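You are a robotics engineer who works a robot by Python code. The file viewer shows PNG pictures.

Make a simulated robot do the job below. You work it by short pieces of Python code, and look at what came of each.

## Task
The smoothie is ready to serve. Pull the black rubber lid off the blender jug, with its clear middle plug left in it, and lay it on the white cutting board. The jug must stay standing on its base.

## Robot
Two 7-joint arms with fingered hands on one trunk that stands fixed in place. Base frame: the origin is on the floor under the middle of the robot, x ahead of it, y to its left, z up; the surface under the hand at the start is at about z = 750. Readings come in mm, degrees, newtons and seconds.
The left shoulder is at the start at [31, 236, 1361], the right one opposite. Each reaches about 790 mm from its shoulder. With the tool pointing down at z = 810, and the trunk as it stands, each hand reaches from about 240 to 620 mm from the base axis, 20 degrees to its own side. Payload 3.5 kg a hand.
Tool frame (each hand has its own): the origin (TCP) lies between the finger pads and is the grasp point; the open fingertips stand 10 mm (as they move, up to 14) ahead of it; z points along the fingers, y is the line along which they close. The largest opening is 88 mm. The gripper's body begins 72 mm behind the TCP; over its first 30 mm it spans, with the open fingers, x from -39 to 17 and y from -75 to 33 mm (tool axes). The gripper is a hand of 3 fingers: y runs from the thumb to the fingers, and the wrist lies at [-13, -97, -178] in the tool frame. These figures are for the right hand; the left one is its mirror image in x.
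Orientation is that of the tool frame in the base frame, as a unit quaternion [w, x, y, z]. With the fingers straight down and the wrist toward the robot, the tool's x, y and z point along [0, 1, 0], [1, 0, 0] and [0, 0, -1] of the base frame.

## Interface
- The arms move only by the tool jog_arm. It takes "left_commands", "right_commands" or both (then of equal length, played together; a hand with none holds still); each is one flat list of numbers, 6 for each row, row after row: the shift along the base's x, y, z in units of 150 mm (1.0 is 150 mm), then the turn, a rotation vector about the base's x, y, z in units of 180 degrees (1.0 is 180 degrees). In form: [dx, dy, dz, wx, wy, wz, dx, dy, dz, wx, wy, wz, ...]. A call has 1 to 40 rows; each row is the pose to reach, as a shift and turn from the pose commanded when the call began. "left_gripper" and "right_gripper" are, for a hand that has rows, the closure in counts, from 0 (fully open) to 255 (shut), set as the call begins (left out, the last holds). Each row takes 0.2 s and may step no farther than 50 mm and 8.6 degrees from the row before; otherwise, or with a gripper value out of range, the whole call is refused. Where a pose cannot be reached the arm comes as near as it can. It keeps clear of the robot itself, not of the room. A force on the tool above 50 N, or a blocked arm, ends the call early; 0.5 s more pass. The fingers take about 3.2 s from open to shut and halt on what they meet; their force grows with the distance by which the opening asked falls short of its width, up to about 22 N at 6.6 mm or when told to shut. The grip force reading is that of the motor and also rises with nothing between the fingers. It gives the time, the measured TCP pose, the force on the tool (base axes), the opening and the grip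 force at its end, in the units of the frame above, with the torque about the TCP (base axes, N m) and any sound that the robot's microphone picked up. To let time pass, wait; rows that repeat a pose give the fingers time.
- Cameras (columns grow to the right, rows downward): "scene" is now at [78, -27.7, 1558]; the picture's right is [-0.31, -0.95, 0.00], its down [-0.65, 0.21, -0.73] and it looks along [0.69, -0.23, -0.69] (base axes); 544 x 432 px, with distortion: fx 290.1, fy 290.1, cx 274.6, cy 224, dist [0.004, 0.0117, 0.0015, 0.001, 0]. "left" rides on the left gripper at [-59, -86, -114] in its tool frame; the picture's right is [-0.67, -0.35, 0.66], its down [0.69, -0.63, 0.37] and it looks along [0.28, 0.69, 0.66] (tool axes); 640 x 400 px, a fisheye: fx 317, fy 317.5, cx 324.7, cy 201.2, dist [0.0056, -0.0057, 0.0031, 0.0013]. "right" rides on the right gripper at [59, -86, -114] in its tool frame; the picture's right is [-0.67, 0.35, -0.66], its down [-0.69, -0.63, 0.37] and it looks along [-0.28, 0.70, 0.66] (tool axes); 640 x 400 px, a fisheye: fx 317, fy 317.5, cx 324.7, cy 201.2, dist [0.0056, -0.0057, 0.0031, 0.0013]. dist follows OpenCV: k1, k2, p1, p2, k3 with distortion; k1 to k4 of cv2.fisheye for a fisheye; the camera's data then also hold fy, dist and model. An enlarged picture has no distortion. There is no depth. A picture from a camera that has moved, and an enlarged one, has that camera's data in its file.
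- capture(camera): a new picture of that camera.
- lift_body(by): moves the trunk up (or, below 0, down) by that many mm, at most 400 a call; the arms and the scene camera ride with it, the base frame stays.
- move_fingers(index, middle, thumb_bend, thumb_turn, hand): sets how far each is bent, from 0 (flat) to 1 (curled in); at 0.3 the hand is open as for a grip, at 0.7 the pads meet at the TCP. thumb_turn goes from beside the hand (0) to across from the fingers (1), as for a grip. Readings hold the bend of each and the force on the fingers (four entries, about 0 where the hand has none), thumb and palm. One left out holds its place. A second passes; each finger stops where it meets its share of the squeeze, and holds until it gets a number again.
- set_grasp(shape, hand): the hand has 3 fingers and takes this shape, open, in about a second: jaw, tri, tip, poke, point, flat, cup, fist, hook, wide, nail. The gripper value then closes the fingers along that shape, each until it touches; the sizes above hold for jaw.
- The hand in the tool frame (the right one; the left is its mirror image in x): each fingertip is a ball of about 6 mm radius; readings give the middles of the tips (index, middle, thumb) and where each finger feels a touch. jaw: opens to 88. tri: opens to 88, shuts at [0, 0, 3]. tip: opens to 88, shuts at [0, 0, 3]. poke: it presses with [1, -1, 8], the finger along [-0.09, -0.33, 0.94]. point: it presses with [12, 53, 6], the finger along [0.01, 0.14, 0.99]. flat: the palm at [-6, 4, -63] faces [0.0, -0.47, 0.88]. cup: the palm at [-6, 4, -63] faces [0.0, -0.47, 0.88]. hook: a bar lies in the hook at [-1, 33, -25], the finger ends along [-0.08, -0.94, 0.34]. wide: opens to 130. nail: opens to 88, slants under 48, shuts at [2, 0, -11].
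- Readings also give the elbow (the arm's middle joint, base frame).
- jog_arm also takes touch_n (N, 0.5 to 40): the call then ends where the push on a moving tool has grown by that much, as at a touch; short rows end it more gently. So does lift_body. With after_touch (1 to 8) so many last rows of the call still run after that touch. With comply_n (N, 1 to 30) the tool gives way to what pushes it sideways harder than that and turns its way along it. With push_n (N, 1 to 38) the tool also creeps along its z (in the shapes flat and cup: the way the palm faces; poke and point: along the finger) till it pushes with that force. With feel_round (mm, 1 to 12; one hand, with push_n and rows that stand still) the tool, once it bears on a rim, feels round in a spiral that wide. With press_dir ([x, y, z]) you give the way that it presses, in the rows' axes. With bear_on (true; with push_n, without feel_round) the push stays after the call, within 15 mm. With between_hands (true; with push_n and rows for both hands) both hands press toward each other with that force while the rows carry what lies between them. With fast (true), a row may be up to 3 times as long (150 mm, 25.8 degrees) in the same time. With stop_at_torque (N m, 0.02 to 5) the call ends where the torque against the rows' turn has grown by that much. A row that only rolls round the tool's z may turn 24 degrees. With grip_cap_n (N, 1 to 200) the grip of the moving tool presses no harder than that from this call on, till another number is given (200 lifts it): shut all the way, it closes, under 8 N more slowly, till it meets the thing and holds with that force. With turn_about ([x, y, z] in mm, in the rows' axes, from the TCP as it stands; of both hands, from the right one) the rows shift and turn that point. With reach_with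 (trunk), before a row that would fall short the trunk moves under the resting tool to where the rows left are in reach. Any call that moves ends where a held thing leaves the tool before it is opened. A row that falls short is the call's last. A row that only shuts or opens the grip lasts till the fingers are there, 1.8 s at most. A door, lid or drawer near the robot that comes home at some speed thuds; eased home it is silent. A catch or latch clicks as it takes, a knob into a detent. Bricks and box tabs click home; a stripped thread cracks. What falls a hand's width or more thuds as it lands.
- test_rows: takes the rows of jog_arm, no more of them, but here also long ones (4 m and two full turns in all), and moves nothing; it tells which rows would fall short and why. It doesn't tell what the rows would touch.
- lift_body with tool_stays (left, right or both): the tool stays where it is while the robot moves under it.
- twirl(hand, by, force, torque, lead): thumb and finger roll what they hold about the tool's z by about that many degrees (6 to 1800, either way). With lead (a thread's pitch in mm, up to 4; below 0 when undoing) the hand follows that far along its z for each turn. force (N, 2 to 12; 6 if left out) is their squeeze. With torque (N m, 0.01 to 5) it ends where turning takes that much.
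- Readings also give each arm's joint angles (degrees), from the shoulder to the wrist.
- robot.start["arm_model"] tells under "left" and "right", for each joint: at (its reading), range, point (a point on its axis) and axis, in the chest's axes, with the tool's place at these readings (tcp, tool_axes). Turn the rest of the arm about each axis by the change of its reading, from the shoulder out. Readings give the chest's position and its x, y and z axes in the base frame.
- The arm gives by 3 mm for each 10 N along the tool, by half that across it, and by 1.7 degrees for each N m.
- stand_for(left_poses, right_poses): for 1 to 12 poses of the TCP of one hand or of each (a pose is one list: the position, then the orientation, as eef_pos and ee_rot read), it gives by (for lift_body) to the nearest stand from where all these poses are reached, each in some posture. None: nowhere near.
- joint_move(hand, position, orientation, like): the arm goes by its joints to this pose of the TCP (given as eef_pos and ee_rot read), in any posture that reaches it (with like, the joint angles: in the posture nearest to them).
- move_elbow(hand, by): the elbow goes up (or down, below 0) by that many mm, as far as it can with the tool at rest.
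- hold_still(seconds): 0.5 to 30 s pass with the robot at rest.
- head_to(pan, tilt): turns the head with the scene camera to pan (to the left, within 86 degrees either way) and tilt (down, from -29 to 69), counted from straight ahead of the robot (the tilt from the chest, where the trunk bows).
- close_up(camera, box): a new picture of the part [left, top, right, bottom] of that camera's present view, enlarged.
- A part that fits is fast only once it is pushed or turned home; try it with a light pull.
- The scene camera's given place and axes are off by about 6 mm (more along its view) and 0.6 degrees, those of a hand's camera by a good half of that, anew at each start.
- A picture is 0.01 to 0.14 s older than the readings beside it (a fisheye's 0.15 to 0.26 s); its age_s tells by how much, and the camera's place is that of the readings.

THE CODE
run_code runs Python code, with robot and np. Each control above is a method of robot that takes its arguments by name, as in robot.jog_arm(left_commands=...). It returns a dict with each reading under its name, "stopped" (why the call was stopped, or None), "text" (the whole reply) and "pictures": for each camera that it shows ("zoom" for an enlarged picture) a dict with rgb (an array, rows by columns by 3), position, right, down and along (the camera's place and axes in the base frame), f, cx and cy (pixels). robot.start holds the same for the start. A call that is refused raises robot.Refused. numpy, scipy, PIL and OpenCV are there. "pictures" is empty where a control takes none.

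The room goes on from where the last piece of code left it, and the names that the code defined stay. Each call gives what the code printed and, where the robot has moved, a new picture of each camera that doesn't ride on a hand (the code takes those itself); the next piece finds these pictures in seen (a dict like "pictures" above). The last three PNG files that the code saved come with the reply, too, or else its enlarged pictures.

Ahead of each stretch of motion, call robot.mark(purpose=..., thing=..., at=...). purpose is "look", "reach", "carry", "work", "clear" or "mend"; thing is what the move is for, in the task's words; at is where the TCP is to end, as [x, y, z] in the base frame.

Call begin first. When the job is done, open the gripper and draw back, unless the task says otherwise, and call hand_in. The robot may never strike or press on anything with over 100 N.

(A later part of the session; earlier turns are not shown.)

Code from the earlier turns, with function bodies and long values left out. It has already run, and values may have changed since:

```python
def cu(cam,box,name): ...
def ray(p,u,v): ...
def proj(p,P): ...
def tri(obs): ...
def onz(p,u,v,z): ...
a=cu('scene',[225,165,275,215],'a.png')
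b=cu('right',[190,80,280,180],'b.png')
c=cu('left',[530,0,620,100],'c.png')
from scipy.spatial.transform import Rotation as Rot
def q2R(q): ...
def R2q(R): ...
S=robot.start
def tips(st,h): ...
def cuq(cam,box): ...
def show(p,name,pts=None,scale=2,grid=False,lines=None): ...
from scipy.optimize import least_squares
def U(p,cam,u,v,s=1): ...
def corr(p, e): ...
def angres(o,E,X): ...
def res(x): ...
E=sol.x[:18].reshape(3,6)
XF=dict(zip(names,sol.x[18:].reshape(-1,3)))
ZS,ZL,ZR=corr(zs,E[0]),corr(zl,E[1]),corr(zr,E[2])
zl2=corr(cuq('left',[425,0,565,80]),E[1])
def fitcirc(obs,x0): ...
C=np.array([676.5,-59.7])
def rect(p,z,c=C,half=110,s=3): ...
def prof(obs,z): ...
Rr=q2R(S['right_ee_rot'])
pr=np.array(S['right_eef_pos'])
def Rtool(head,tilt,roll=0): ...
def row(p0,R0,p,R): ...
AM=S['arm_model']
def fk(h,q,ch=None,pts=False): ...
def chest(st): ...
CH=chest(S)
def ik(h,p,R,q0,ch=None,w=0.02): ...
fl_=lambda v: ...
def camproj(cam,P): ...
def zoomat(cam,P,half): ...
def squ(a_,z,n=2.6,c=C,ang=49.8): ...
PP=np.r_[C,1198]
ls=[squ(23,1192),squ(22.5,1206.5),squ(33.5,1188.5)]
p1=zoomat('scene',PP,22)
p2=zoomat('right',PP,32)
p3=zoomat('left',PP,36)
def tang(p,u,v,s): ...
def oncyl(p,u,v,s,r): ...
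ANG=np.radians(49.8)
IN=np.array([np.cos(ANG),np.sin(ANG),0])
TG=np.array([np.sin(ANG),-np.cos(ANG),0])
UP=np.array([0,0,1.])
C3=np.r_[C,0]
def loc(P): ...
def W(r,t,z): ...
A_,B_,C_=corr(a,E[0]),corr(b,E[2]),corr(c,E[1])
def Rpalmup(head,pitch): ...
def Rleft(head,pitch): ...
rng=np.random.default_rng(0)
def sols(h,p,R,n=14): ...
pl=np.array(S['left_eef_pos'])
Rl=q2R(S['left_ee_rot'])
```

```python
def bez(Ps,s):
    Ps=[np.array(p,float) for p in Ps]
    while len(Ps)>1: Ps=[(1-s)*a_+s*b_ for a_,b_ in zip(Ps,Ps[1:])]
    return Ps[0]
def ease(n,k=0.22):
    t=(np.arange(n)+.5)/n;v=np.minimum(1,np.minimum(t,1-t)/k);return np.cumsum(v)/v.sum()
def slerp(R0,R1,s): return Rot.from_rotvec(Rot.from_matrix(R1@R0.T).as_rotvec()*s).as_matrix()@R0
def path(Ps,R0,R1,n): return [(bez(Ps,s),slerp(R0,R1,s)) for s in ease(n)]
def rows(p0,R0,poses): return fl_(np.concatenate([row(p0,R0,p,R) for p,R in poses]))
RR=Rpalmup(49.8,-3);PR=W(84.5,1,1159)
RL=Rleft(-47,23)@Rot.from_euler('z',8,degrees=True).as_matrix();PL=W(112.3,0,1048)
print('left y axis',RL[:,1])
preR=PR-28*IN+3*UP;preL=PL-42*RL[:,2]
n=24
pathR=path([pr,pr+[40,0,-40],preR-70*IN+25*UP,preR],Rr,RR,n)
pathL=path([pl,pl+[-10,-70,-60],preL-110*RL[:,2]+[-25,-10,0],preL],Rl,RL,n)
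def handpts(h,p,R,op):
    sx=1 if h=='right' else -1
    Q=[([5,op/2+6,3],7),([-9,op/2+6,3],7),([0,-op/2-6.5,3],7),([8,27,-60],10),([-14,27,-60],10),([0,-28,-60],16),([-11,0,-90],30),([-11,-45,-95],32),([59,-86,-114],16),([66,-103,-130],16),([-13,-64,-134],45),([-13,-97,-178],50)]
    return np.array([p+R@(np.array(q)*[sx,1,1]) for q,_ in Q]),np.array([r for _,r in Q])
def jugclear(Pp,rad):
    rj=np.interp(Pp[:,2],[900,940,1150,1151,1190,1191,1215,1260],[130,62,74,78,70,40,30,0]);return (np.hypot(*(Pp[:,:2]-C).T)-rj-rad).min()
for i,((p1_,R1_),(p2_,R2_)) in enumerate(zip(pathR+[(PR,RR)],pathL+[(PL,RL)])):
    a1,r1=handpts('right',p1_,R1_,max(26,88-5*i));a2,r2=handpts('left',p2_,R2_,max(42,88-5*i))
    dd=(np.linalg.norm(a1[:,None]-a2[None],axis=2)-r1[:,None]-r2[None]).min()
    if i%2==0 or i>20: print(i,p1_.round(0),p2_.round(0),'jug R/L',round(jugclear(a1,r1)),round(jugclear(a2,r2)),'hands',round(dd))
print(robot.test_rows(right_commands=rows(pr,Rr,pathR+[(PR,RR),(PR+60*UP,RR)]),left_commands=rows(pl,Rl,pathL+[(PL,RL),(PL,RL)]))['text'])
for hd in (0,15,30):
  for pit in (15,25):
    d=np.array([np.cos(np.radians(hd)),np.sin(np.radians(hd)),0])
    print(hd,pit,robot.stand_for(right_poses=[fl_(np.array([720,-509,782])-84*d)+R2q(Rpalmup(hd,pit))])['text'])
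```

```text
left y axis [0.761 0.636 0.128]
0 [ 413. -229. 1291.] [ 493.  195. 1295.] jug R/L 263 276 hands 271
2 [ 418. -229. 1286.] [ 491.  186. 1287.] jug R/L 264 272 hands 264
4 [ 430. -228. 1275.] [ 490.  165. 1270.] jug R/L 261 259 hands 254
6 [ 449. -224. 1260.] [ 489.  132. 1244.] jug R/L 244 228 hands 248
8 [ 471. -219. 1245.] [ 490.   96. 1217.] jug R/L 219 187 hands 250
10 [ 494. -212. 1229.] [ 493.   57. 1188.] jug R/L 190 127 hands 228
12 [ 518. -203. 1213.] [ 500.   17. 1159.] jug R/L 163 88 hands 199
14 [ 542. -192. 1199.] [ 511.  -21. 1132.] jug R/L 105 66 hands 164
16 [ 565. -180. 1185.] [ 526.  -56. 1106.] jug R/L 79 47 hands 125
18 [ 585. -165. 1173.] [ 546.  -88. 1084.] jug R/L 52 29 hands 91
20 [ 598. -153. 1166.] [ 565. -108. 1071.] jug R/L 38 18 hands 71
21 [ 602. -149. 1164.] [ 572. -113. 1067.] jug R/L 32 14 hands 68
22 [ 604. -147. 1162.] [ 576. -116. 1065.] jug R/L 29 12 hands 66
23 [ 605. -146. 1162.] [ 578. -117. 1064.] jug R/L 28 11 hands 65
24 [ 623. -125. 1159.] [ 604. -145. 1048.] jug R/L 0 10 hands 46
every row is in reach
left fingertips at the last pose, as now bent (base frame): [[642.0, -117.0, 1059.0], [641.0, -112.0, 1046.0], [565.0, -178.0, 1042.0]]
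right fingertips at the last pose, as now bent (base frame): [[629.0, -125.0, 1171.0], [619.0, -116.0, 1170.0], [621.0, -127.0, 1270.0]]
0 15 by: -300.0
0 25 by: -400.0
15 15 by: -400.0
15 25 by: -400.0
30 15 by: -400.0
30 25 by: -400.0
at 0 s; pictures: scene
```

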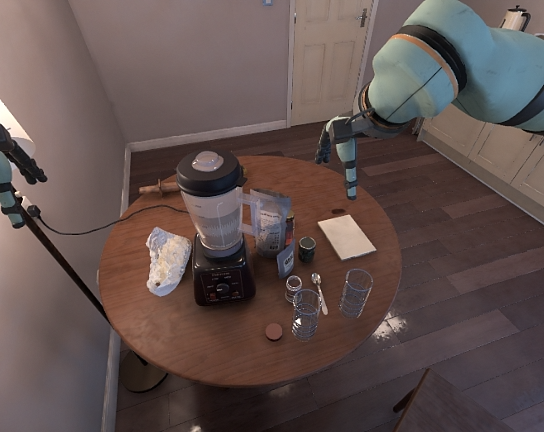

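```python
cmd={'right':(pr,Rr),'left':(pl,Rl)}
def brief(r):
    print('t',r['time'],'stopped',r['stopped'])
    for h in ('left','right'):
        print(h,{k[len(h)+1:]:v for k,v in r.items() if k.startswith(h+'_') and k[len(h)+1:] not in ('shape',)})
    print({k:v for k,v in r.items() if not k.startswith(('left_','right_')) and k not in ('text','pictures','time','stopped')})
def go(right=None,left=None,**kw):
    global last
    if right: kw['right_commands']=rows(*cmd['right'],right)
    if left: kw['left_commands']=rows(*cmd['left'],left)
    r=robot.jog_arm(**kw);last=r
    for h,pp in (('right',right),('left',left)):
        if pp: cmd[h]=pp[-1] if not r['stopped'] else (np.array(r[h+'_eef_pos']),q2R(r[h+'_ee_rot']))
    brief(r)
    for h in cmd: print(h,'err',(np.array(r[h+'_eef_pos'])-cmd[h][0]).round(1),np.degrees(Rot.from_matrix(q2R(r[h+'_ee_rot'])@cmd[h][1].T).as_rotvec()).round(1))
    return r
robot.mark(purpose='reach',thing='black rubber lid by its tab (left hand: blender jug by its handle)',at=fl_(PR))
r=go(right=pathR,left=pathL,right_gripper=180,left_gripper=135)
print('tips R',loc(tips(r,'right')));print('tips L',loc(tips(r,'left')))
def circ(r_,z,c=C):
    t=np.linspace(0,2*np.pi,73);return np.stack([c[0]+r_*np.cos(t),c[1]+r_*np.sin(t),np.full(t.size,z)],1)
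model=[np.array([W(76,-16.3,1161.3),W(89.5,-16.3,1161.3),W(89.5,16.3,1161.3),W(76,16.3,1161.3)]),
 np.array([W(72,-10.5,1118.3),W(119.5,-10.5,1118.3),W(119.5,-10.5,1004.5),W(66,-10.5,1004.5)]),np.array([W(119.5,-10.5,1118.3),W(119.5,10.5,1118.3),W(72,10.5,1118.3)]),circ(66,1188.5)]
def cap(cam): return corr(robot.capture(camera=cam)['pictures'][cam],E[{'scene':0,'left':1,'right':2}[cam]])
allt=lambda r:np.vstack([tips(r,'right'),tips(r,'left')])
show(cap('left'),'L.png',allt(r),scale=1.7,lines=model);show(cap('right'),'R.png',allt(r),scale=1.7,lines=model)
```

```text
t 6.1 stopped None
left {'eef_pos': [576.1, -116.5, 1065.4], 'ee_rot': [0.52, 0.385, 0.74, -0.183], 'wrist_force': [0.9, -0.3, -0.3], 'ft_torque': [-0.01, -0.02, -0.01], 'width': 41.3, 'grip_force': 0.1, 'bend': [0.52, 0.51, 0.51, 1.0], 'finger forces': [0.1, 0.0, 0.0, 0.0, 0.0, 0.1], 'fingertips': [[-5.5, 25.8, 3.0], [8.9, 26.3, 3.1], [0.3, -27.7, 2.6]], 'joint angles': [44.2, 0.2, -55.1, 67.0, -20.1, -62.2, 166.3], 'elbow': [234.4, 188.9, 1135.7]}
right {'eef_pos': [605.2, -146.7, 1163.3], 'ee_rot': [0.68, -0.648, 0.236, -0.248], 'wrist_force': [0.2, 0.3, 0.0], 'ft_torque': [-0.02, -0.02, 0.01], 'width': 25.6, 'grip_force': 0.1, 'bend': [0.58, 0.59, 0.58, 1.0], 'finger forces': [0.1, 0.0, 0.1, 0.0, 0.0, 0.0], 'fingertips': [[5.4, 19.8, 3.7], [-9.7, 17.9, 3.3], [-0.2, -20.6, 1.8]], 'joint angles': [36.0, 29.9, -12.8, 87.8, -137.4, 75.8, -49.1], 'elbow': [220.4, -362.5, 1151.1]}
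{"left joints allow a turn about the tool's z of": [50.0, -40.0], "right joints allow a turn about the tool's z of": [140.0, -40.0], 'trunk travel left (down, up)': [-419.0, 35.0], 'chest position': [-25.5, -0.4, 1346.4], 'chest axes': [[1.0, 0.0, -0.0064], [0.0, 1.0, 0.001], [0.0064, -0.001, 1.0]], 'head pan, tilt': [-18.3, 43.1]}
right err [ 0.6 -0.4  1.3] [-0.2  0.1  0.1]
left err [-1.5  0.7  1. ] [ 0.1 -0.   0.1]
tips R [[ 107.8    7.1 1143.7]
 [ 108.3   -8.  1145.6]
 [ 111.7    1.5 1184. ]]
tips L [[  84.3  -30.9 1072.6]
 [  81.2  -36.  1059.5]
 [ 135.5  -42.5 1060.5]]
at 6 s; pictures: scene, L.png, R.png
```

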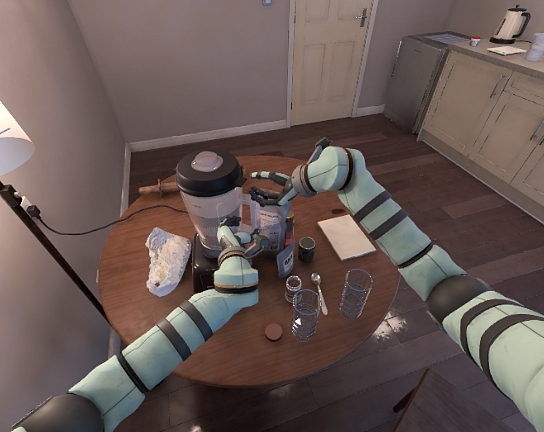

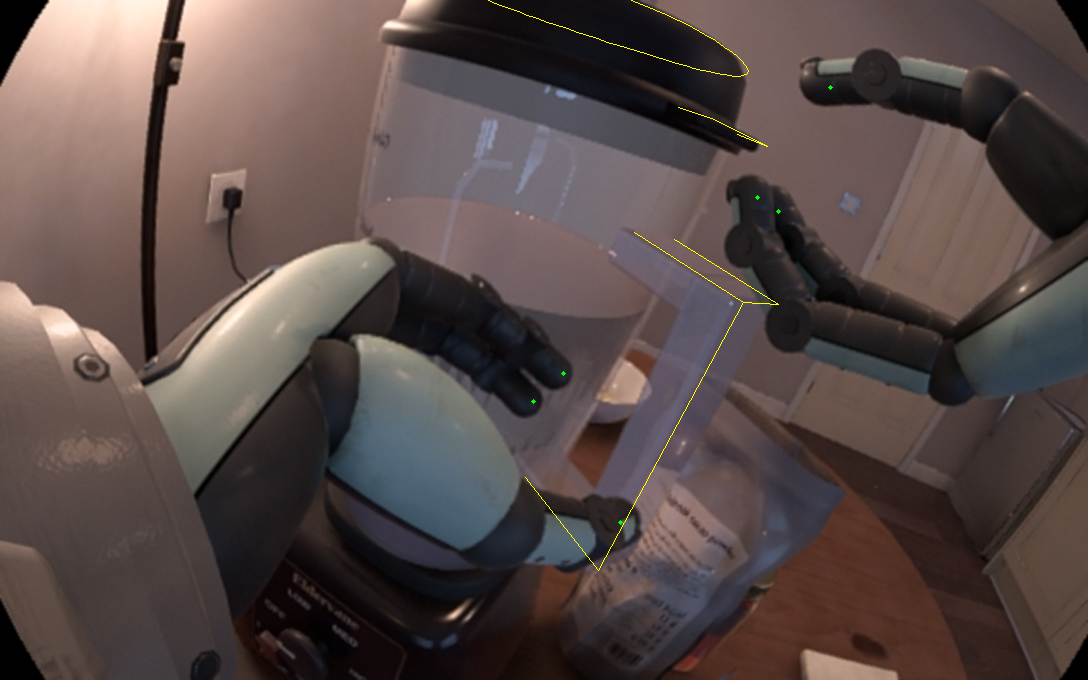

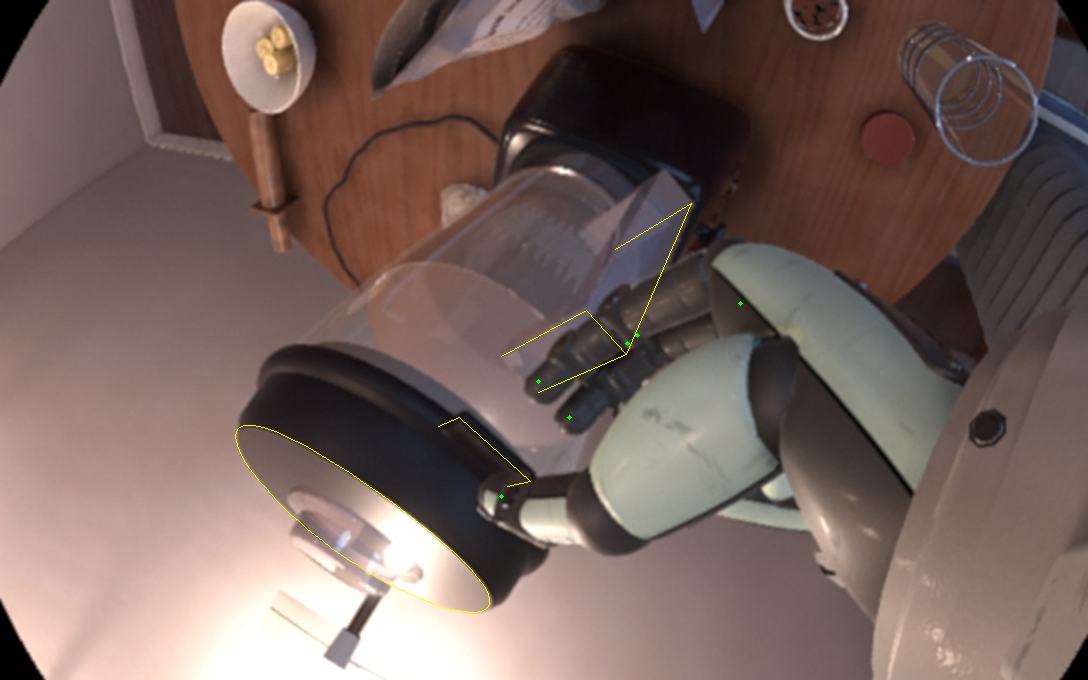

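```python
def bright(p,g=0.6):
    q=dict(p);q['rgb']=(255*(p['rgb']/255.)**g).astype(np.uint8);return q
l1=zoomat('left',W(112,0,1152),95);r1=zoomat('right',W(100,0,1150),75);s1=zoomat('scene',W(112,0,1152),40)
show(bright(l1),'l1.png',allt(r),scale=1.6,lines=model);show(bright(r1),'r1.png',allt(r),scale=1.6,lines=model);show(bright(s1),'s1.png',allt(r),scale=2,lines=model)
```

```text
at 6 s; pictures: l1.png, r1.png, s1.png
```

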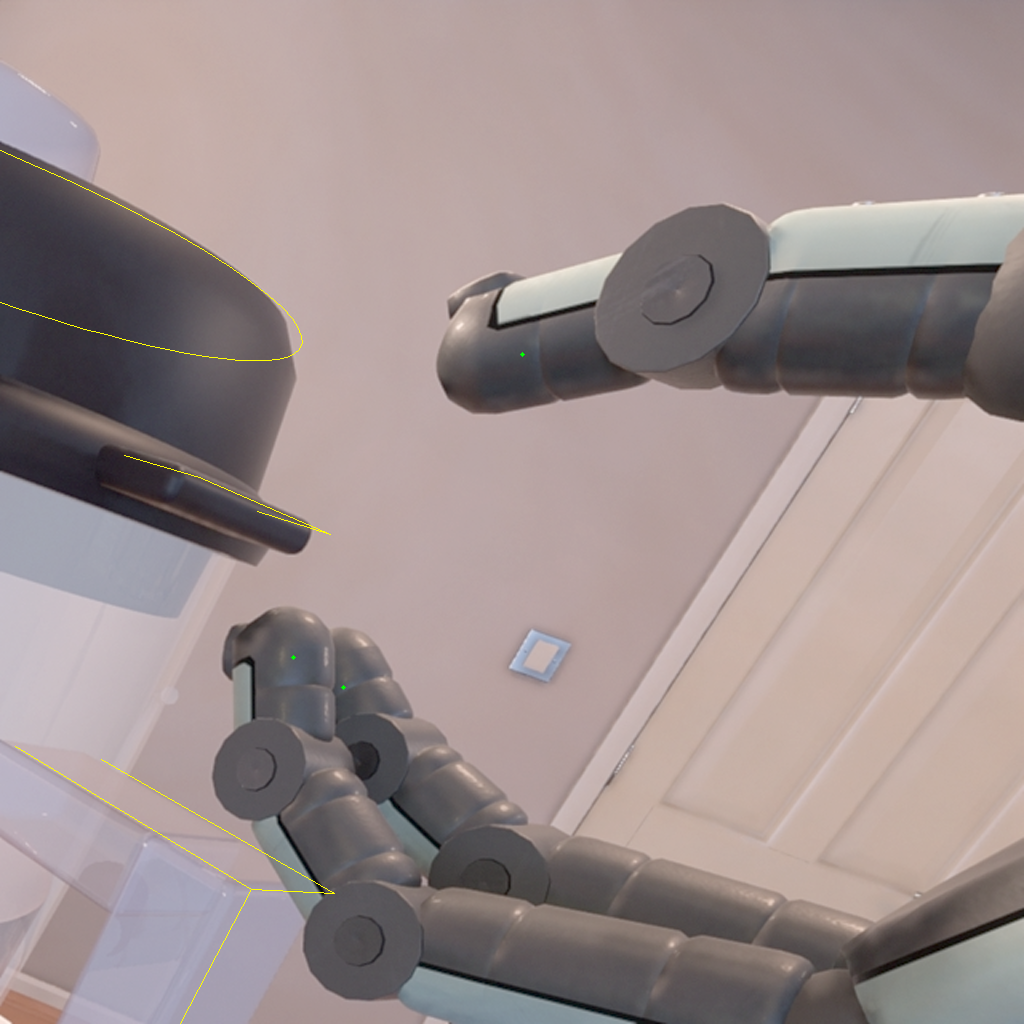

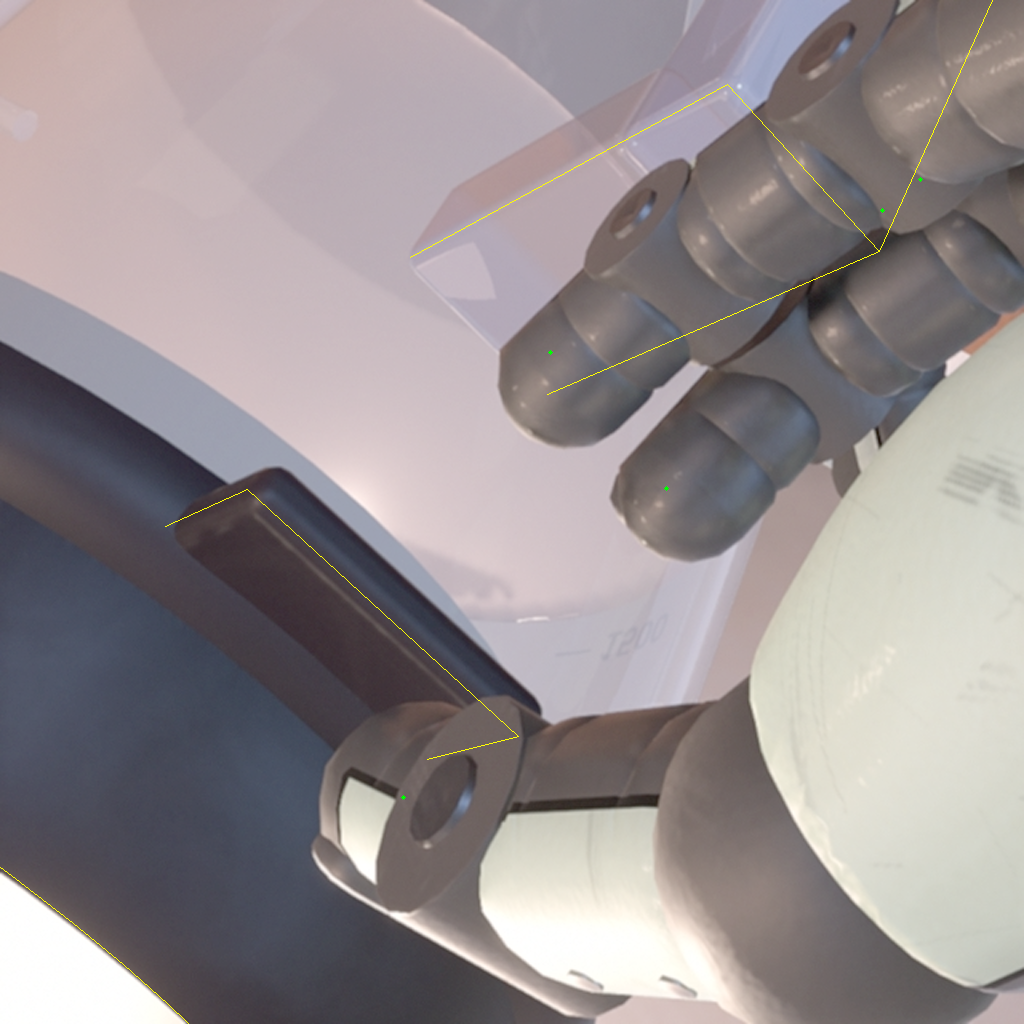

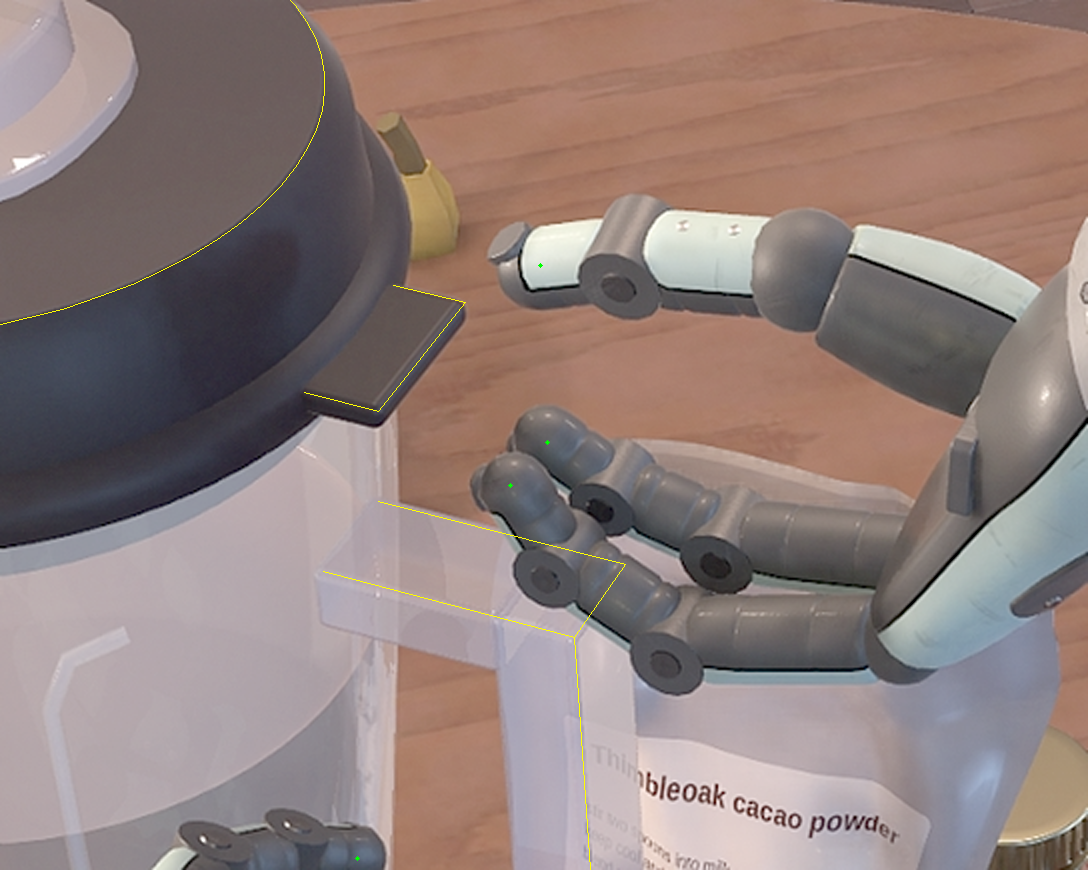

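```python
def onplane(p,u,v,s,t):
    o,d=ray(p,(u+.5)/s-.5,(v+.5)/s-.5);k=(t-(o-C3)@TG)/(d@TG);return loc(o+k*d)
print('cam',loc(l1['position']))
for n,(u,v,t) in {'mid tip':(287,655,-8),'mid DIP':(256,768,-15),'DIP low':(235,812,-15),'mid PIP':(358,940,-16),'PIP low':(332,990,-16),'thumb tip':(490,358,1.5),'thumb front':(438,365,1.5),'thumb nail':(448,300,1.5),'mid nail':(225,640,-8),
  'tab top near':(192,472,-16.3),'tab bot near':(173,503,-16.3),'tab root top':(105,446,-16.3),'tab root bot':(99,484,-16.3),'tab top far':(312,526,16.3),'tab bot far':(296,553,16.3),'handle corner':(231,890,-10.5),'handle far':(308,892,10.5)}.items():
    print(n,onplane(l1,u,v,1.6,t))
print('bead low',tang(l1,262,563,1.6),'wall',tang(l1,236,562,1.6),'inner skirt',tang(l1,177,617,1.6),tang(l1,215,553,1.6))
for n,o in {'mid DIP':[(l1,256/1.6,768/1.6),(s1,544/2,580/2)],'mid PIP':[(l1,358/1.6,940/1.6),(s1,665/2,664/2)],
 'thumb tip':[(l1,490/1.6,358/1.6),(s1,527/2,272/2),(r1,415/1.6,790/1.6)],'mid tip':[(l1,287/1.6,655/1.6),(s1,514/2,486/2),(r1,690/1.6,490/1.6)],
 'tabN':[(l1,190/1.6,474/1.6),(s1,379/2,413/2)],'tabF':[(l1,310/1.6,527/1.6),(s1,464/2,304/2),(r1,250/1.6,500/1.6)]}.items():
    X,e=tri(o);print(n,loc(X),e.round(1))
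```

```text
cam [ 190.6 -139.3 1153.2]
mid tip [ 107.4   -8.  1145.6]
mid DIP [ 115.   -15.  1132.7]
DIP low [ 115.1  -15.  1126.8]
mid PIP [ 137.4  -16.  1121.2]
PIP low [ 137.7  -16.  1114.7]
thumb tip [ 108.2    1.5 1183.1]
thumb front [ 102.4    1.5 1181.5]
thumb nail [  99.6    1.5 1188.3]
mid nail [  97.8   -8.  1144.3]
tab top near [  88.2  -16.3 1161.6]
tab bot near [  87.2  -16.3 1157.6]
tab root top [  72.1  -16.3 1161.6]
tab root bot [  73.7  -16.3 1157. ]
tab top far [  86.1   16.3 1161.6]
tab bot far [  85.6   16.3 1157.6]
handle corner [ 117.1  -10.5 1116.9]
handle far [ 116.1   10.5 1116.6]
bead low (75.4, 1155.1) wall (71.1, 1153.8) inner skirt (65.4, 1141.5) (67.0, 1154.0)
mid DIP [ 116.2  -15.3 1132.9] [0.9 0.9]
mid PIP [ 137.5  -14.3 1120.8] [0.7 0.7]
thumb tip [ 109.7    0.1 1182.5] [0.6 0.5 0.5]
mid tip [ 109.3   -9.3 1145.6] [0.9 0.8 0.7]
tabN [  89.8  -17.5 1161.4] [0.6 0.6]
tabF [  88.5   15.  1161.3] [1.4 1.4 0.1]
at 6 s; pictures: none, as the robot has not moved
```

```python
print('skirt',tang(l1,260,492,1.6),tang(l1,278,430,1.6),tang(l1,296,377,1.6),tang(l1,288,338,1.6),'index PIP',onplane(l1,490,881,1.6,0))
def cur(h): return np.array(last[h+'_eef_pos']),q2R(last[h+'_ee_rot'])
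eR=cur('right')[0]-cmd['right'][0]; eL=cur('left')[0]-cmd['left'][0]
RR2=Rpalmup(49.8,5);PR2=W(87.5,1.5,1165.5)-eR
n=8;ss=ease(n,0.3);p0,R0=cmd['right']
pR=[(bez([p0,p0+2.5*UP+6*IN,PR2-8*IN,PR2],s),slerp(R0,RR2,min(1,s*2.2))) for s in ss]
PL2=W(111.6,0,1048)-0.5*eL
pL=[(bez([cmd['left'][0],PL2],s),RL) for s in ss]
robot.mark(purpose='reach',thing='black rubber lid by its tab (left hand: blender jug by its handle)',at=fl_(PR2))
r=go(right=pR,left=pL,touch_n=4)
print('tips R',loc(tips(r,'right')),loc(cur('right')[0]));print('tips L',loc(tips(r,'left')))
l1=zoomat('left',W(92,0,1148),75);l2=zoomat('left',W(112,0,1050),75);s1=zoomat('scene',W(100,0,1110),45)
show(bright(l1),'l1.png',allt(r),scale=1.6,lines=model);show(bright(l2),'l2.png',allt(r),scale=1.2,lines=model);show(bright(s1),'s1.png',allt(r),scale=2,lines=model)
```

```text
skirt (69.9, 1165.7) (68.3, 1175.6) (67.4, 1184.0) (63.5, 1189.1) index PIP [ 140.5    0.  1130.9]
t 8.3 stopped stopped in row 7 (left hand): the force on the tool changed by as much as was asked; the commanded pose now lies on the row's line, as far along as the tool got
left {'eef_pos': [595.2, -137.5, 1052.1], 'ee_rot': [0.52, 0.384, 0.741, -0.183], 'wrist_force': [-1.0, -0.4, -0.1], 'ft_torque': [-0.01, -0.02, 0.07], 'width': 40.8, 'grip_force': 0.0, 'bend': [0.52, 0.52, 0.51, 1.0], 'finger forces': [0.0, 0.9, 0.1, 0.0, 0.0, 0.1], 'fingertips': [[-5.5, 25.8, 3.0], [9.4, 26.1, 3.2], [0.3, -27.7, 2.6]], 'touch': [None, [7.1, 52.1, -27.2], None], 'joint angles': [49.7, -5.0, -56.3, 53.0, -23.6, -57.5, 172.3], 'elbow': [243.5, 154.9, 1154.0]}
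right {'eef_pos': [614.6, -134.2, 1164.9], 'ee_rot': [-0.634, 0.694, -0.253, 0.23], 'wrist_force': [0.2, 0.1, 0.6], 'ft_torque': [-0.03, 0.0, -0.01], 'width': 25.6, 'grip_force': 0.1, 'bend': [0.58, 0.59, 0.58, 1.0], 'finger forces': [0.0, 0.1, 0.0, 0.1, 0.1, 0.0], 'fingertips': [[5.4, 19.8, 3.7], [-9.7, 17.9, 3.3], [-0.2, -20.6, 1.8]], 'joint angles': [43.1, 31.4, -18.4, 84.2, -141.5, 82.1, -45.4], 'elbow': [244.8, -357.7, 1183.2]}
{"left joints allow a turn about the tool's z of": [30.0, -40.0], "right joints allow a turn about the tool's z of": [210.0, -40.0], 'trunk travel left (down, up)': [-419.0, 35.0], 'chest position': [-25.6, -0.7, 1346.3], 'chest axes': [[1.0, 0.0, -0.0064], [0.0, 1.0, 0.0012], [0.0064, -0.0012, 1.0]], 'head pan, tilt': [-18.3, 43.1], 'stopped in row 7 (left hand)': "the force on the tool changed by as much as was asked; the commanded pose now lies on the row's line, as far along as the tool got"}
right err [0. 0. 0.] [0. 0. 0.]
left err [0. 0. 0.] [0. 0. 0.]
tips R [[  94.9    6.2 1144.8]
 [  95.2   -8.9 1146.8]
 [  93.2    0.6 1185.3]] [  96.9    0.8 1164.9]
tips L [[  88.    -2.8 1059.2]
 [  85.    -8.1 1045.6]
 [ 139.2  -14.3 1047.3]]
at 8 s; pictures: scene, l1.png, l2.png, s1.png
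```

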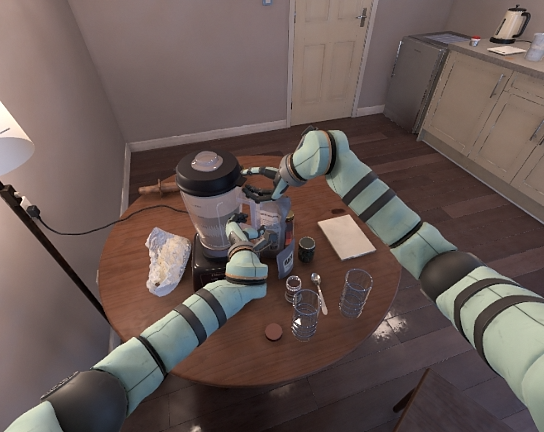

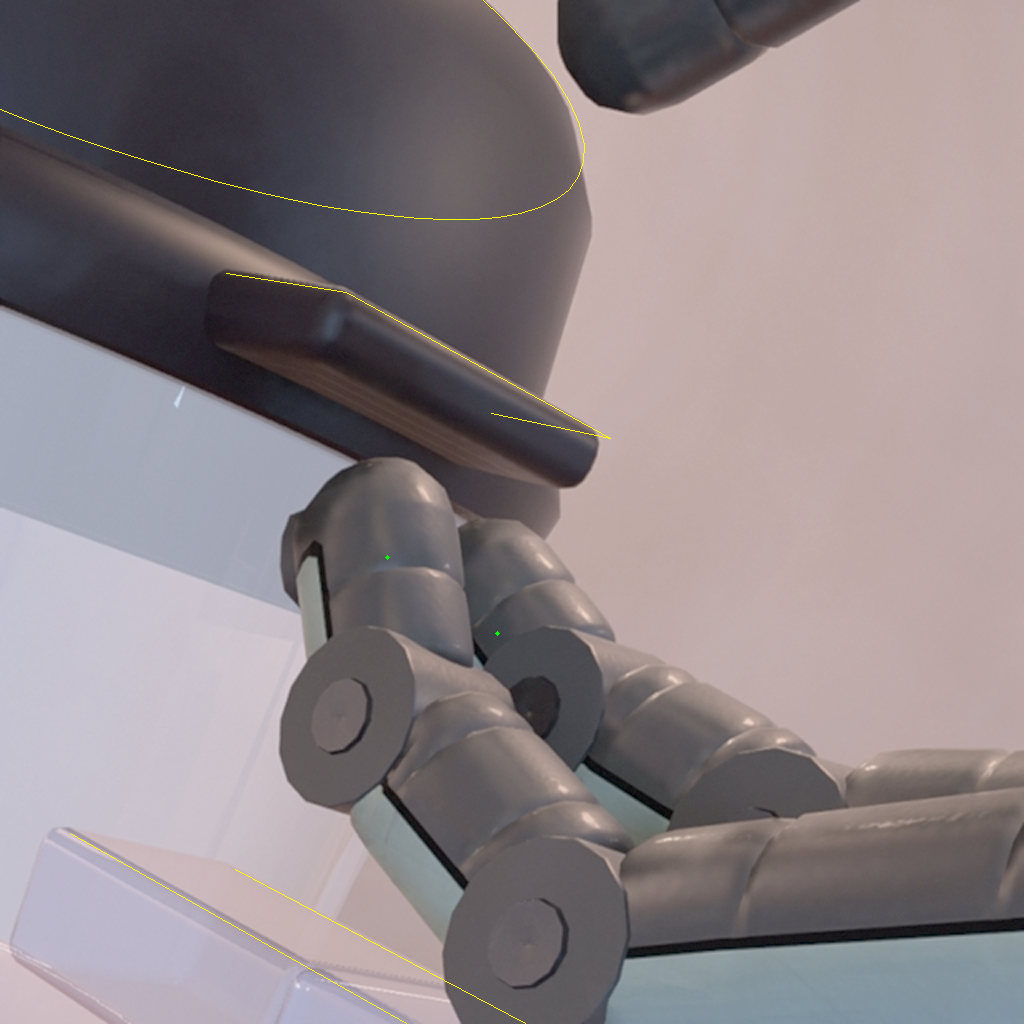

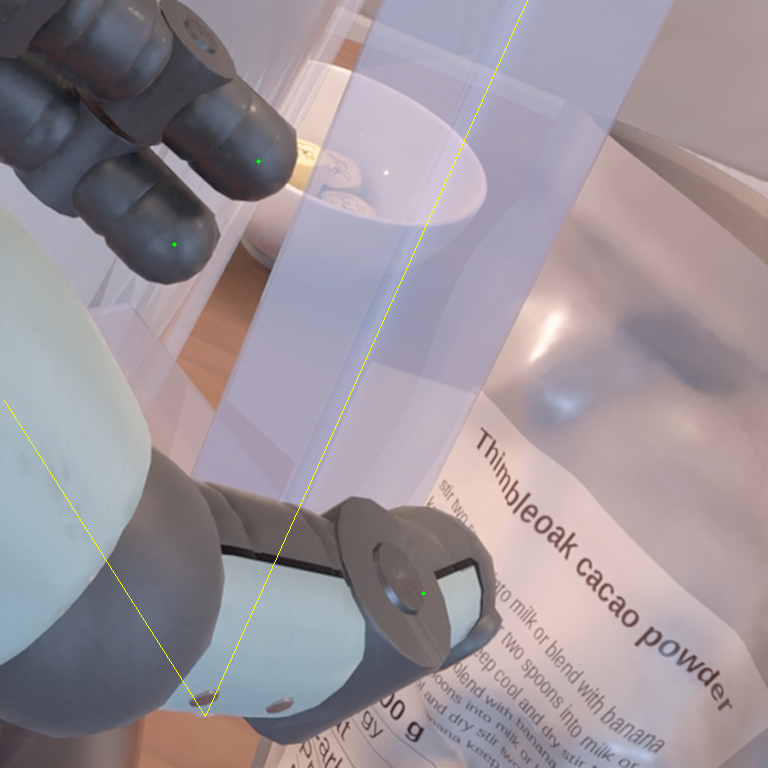

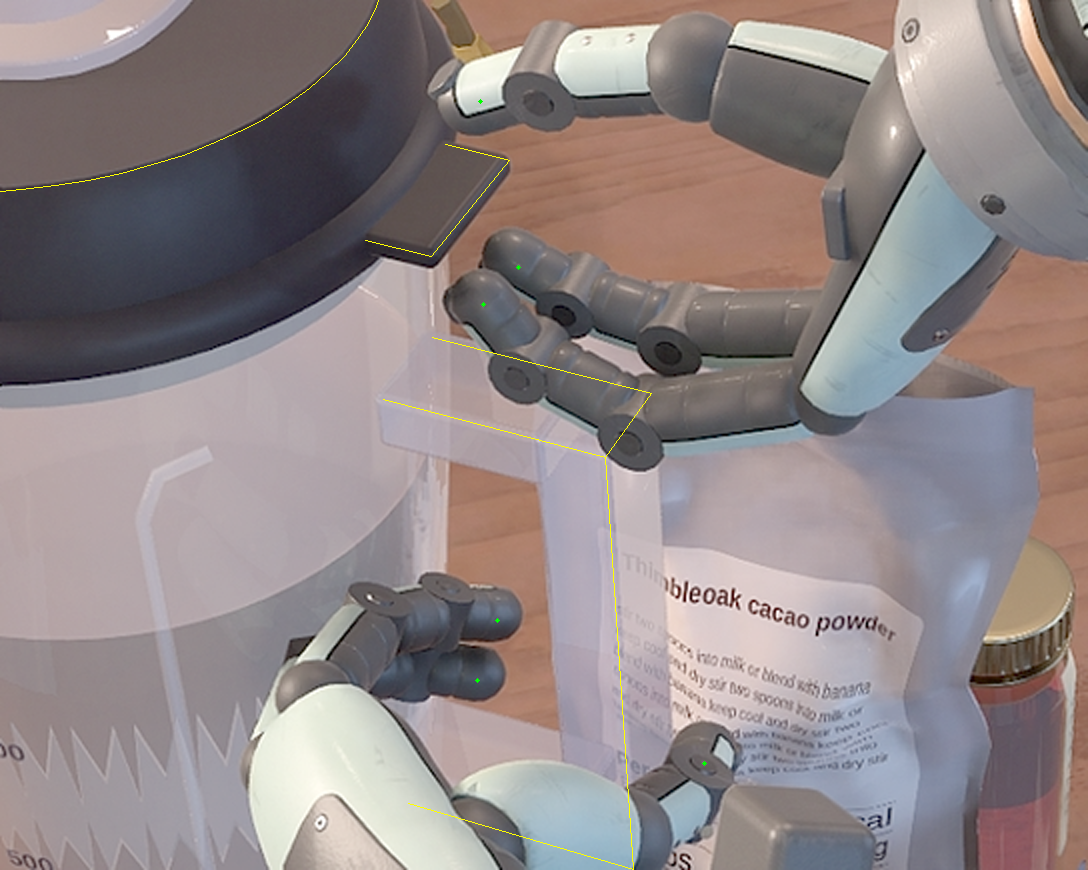

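```python
kn=onplane(l1,527,943,1.6,-16);hc=onplane(l1,298,970,1.6,-10.5)
print('PIP',kn,'handle',hc,'tab',onplane(l1,345,295,1.6,-16.3),onplane(l1,318,360,1.6,-16.3),'bead',tang(l1,556,530,1.6))
dz=float(np.clip(hc[2]+6.8+2-kn[2],0.3,2));print(dz)
p0,R0=cmd['right'];PR3=W(86.3,1.5,1164.9+dz)
q0,Q0=cmd['left'];print(loc(q0));lq=loc(q0);PL3=W(112.6,lq[1]+8,lq[2]-2)
ss=ease(6,0.3)
pR=[(bez([p0,p0+dz*UP+2*IN,PR3],s),R0) for s in ss]
pL=[(bez([q0,q0-1.2*IN,PL3],s),Q0) for s in ss]
robot.mark(purpose='reach',thing='black rubber lid by its tab (left hand: blender jug by its handle)',at=fl_(PR3))
r=go(right=pR,left=pL,left_gripper=188,right_gripper=187,touch_n=4)
print('tips R',loc(tips(r,'right')),loc(cur('right')[0]));print('tips L',loc(tips(r,'left')))
l1=zoomat('left',W(88,0,1150),90);r1=zoomat('right',W(85,0,1160),60);s1=zoomat('scene',W(100,0,1110),45)
show(bright(l1),'l1.png',allt(r),scale=1.6,lines=model);show(bright(r1),'r1.png',allt(r),scale=1.2,lines=model);show(bright(s1),'s1.png',allt(r),scale=2,lines=model)
```

```text
PIP [ 126.4  -16.  1127.7] handle [ 103.8  -10.5 1117.8] tab [  89.5  -16.3 1161.1] [  89.1  -16.3 1157. ] bead (77.7, 1157.5)
0.3
[ 111.9  -11.9 1052.1]
t 10.4 stopped None
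left {'eef_pos': [600.0, -142.0, 1051.8], 'ee_rot': [0.521, 0.385, 0.74, -0.184], 'wrist_force': [-0.5, -0.1, -0.3], 'ft_torque': [0.01, 0.0, 0.01], 'width': 23.0, 'grip_force': 0.1, 'bend': [0.59, 0.6, 0.6, 1.0], 'finger forces': [0.0, 0.1, 0.0, 0.0, 0.1, 0.1], 'fingertips': [[-4.7, 18.8, 3.4], [8.6, 17.5, 2.4], [0.1, -17.6, 3.0]], 'joint angles': [51.3, -6.6, -56.0, 48.9, -25.0, -55.4, 173.4], 'elbow': [243.2, 147.3, 1163.9]}
right {'eef_pos': [623.0, -124.8, 1165.4], 'ee_rot': [-0.633, 0.694, -0.254, 0.23], 'wrist_force': [-0.4, 0.0, -0.2], 'ft_torque': [-0.01, -0.02, -0.02], 'width': 24.3, 'grip_force': 0.1, 'bend': [0.59, 0.6, 0.59, 1.0], 'finger forces': [0.0, 0.0, 0.0, 0.1, 0.0, 0.0], 'fingertips': [[4.7, 17.9, 3.7], [-8.5, 16.5, 2.9], [-0.2, -19.5, 2.1]], 'joint angles': [44.7, 30.2, -19.1, 81.9, -141.7, 81.5, -45.4], 'elbow': [250.5, -351.1, 1184.8]}
{"left joints allow a turn about the tool's z of": [20.0, -30.0], "right joints allow a turn about the tool's z of": [130.0, -40.0], 'trunk travel left (down, up)': [-419.0, 35.0], 'chest position': [-25.2, -0.6, 1346.3], 'chest axes': [[1.0, 0.0, -0.0067], [0.0, 1.0, 0.0011], [0.0067, -0.0011, 1.0]], 'head pan, tilt': [-18.3, 43.1]}
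right err [1.1 1.8 0.2] [-0.1  0.1 -0.1]
left err [-0.8  1.2  1.7] [-0.1 -0.1 -0.2]
tips R [[  82.2    5.8 1147.2]
 [  82.9   -7.4 1148.7]
 [  80.4    1.  1184.6]] [  84.3    1.2 1165.4]
tips L [[  95.1    2.7 1057.2]
 [  93.8   -3.3 1045.3]
 [ 129.7   -5.6 1048.3]]
at 10 s; pictures: scene, l1.png, r1.png, s1.png
```

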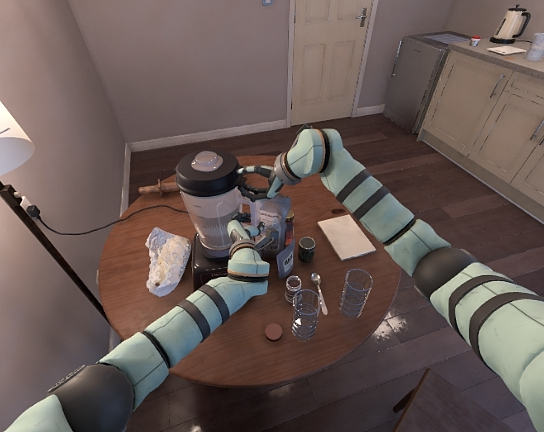

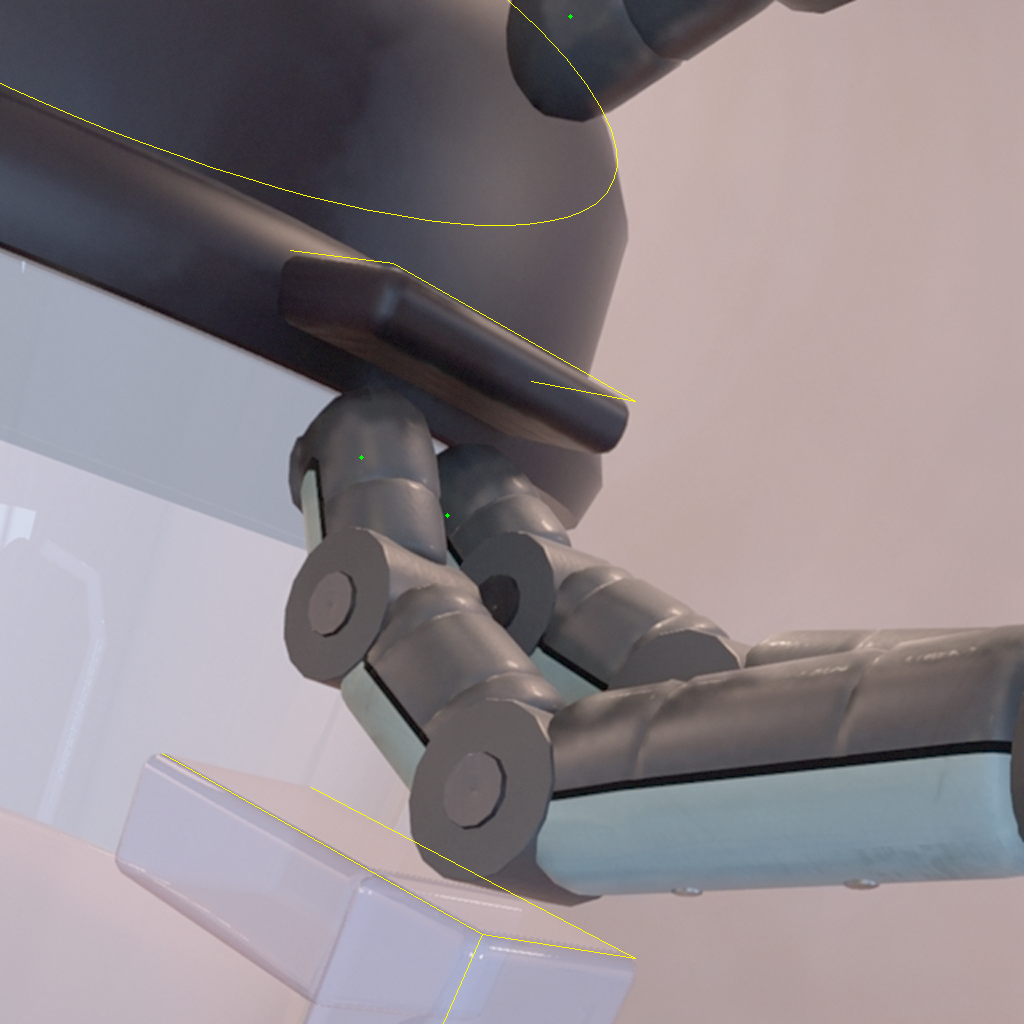

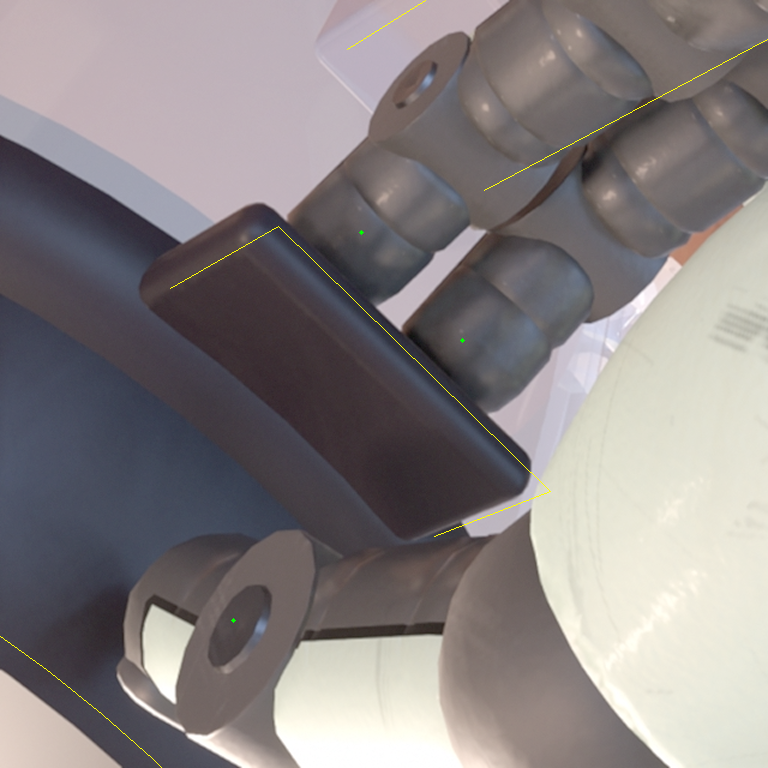

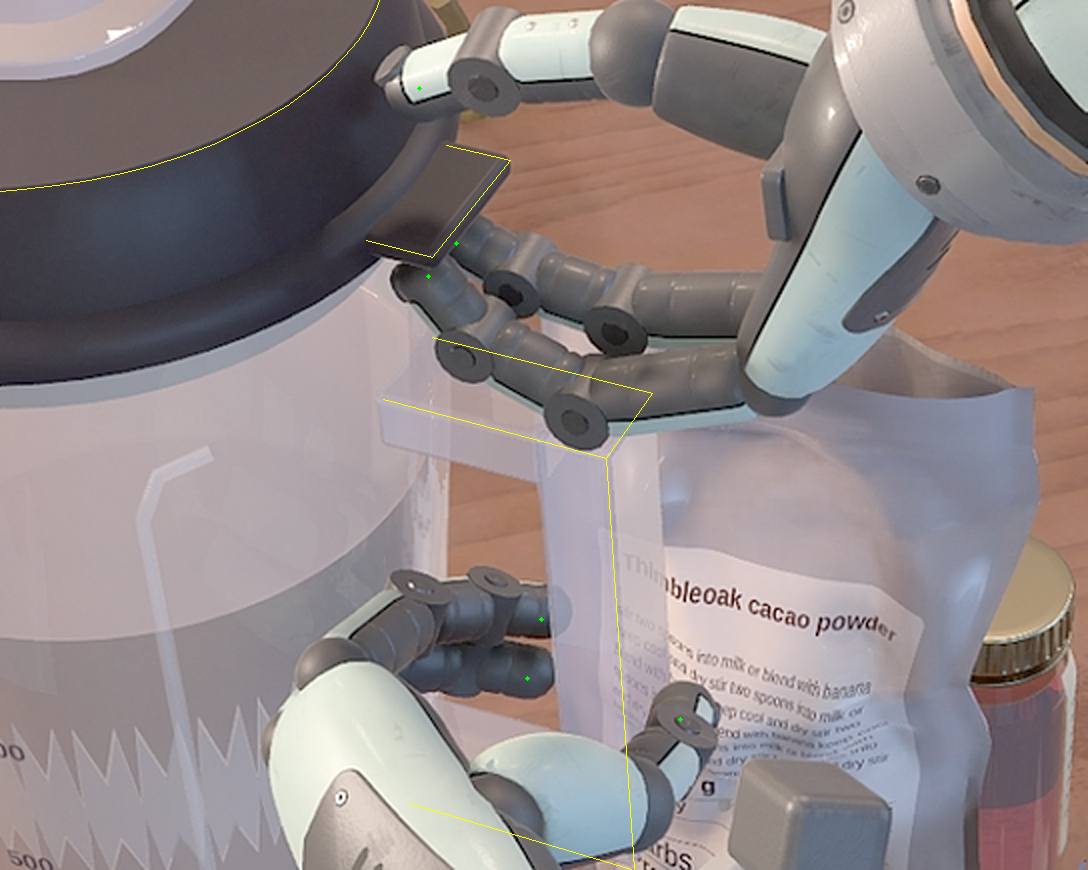

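```python
robot.mark(purpose='reach',thing='blender jug, steadied by its handle',at=fl_(cmd['left'][0]))
r=go(left=[cmd['left']],left_gripper=255)
print('tips R',loc(tips(r,'right')),loc(cur('right')[0]));print('tips L',loc(tips(r,'left')))
s1=zoomat('scene',W(100,0,1110),45);show(bright(s1),'s1.png',allt(r),scale=2,lines=model)
l1=zoomat('left',W(88,0,1160),110);show(bright(l1),'l1.png',allt(r),scale=1.6,lines=model)
```

```text
t 11.8 stopped None
left {'eef_pos': [600.4, -142.4, 1052.0], 'ee_rot': [0.521, 0.385, 0.74, -0.184], 'wrist_force': [-0.7, -2.0, 0.2], 'mean force': [-0.07, -0.02, 0.03], 'ft_torque': [0.03, -0.03, 0.05], 'width': 10.6, 'grip_force': 21.9, 'bend': [0.64, 0.66, 0.66, 1.0], 'finger forces': [12.0, 7.8, 0.1, 0.1, 20.5, 0.1], 'fingertips': [[-2.4, 12.9, 3.3], [8.6, 10.6, 2.9], [-1.2, -10.8, 1.3]], 'touch': [[-2.8, 10.1, 2.7], [8.2, 8.2, 2.8], [-0.1, -8.2, 2.2]], 'joint angles': [51.3, -6.7, -56.0, 48.8, -25.0, -55.4, 173.5], 'elbow': [243.1, 142.5, 1165.7]}
right {'eef_pos': [622.4, -126.4, 1165.5], 'ee_rot': [-0.633, 0.694, -0.254, 0.23], 'wrist_force': [0.5, -0.2, 0.8], 'mean force': [0.13, -0.2, -0.03], 'ft_torque': [0.01, -0.03, 0.01], 'width': 24.3, 'grip_force': 0.0, 'bend': [0.59, 0.6, 0.59, 1.0], 'finger forces': [0.0, 0.1, 0.0, 0.0, 0.0, 0.1], 'fingertips': [[4.7, 17.9, 3.7], [-8.5, 16.5, 2.9], [-0.2, -19.5, 2.1]], 'joint angles': [44.7, 30.2, -19.1, 82.0, -141.7, 81.5, -45.4], 'elbow': [250.5, -351.1, 1184.8]}
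{"left joints allow a turn about the tool's z of": [20.0, -30.0], 'trunk travel left (down, up)': [-419.0, 35.0], 'chest position': [-25.6, -1.9, 1346.0], 'chest axes': [[1.0, -0.0001, -0.0067], [0.0001, 1.0, 0.0015], [0.0067, -0.0015, 1.0]], 'head pan, tilt': [-18.3, 43.1]}
right err [0.5 0.2 0.3] [-0.1  0.1 -0.1]
left err [-0.4  0.8  1.9] [-0.1 -0.1 -0.2]
tips R [[  83.8    6.4 1147.3]
 [  84.5   -6.8 1148.8]
 [  82.     1.6 1184.7]] [  85.9    1.7 1165.5]
tips L [[ 100.5    1.4 1054.6]
 [ 100.7   -3.4 1044.4]
 [ 123.2   -5.  1051.2]]
at 12 s; pictures: scene, s1.png, l1.png
```

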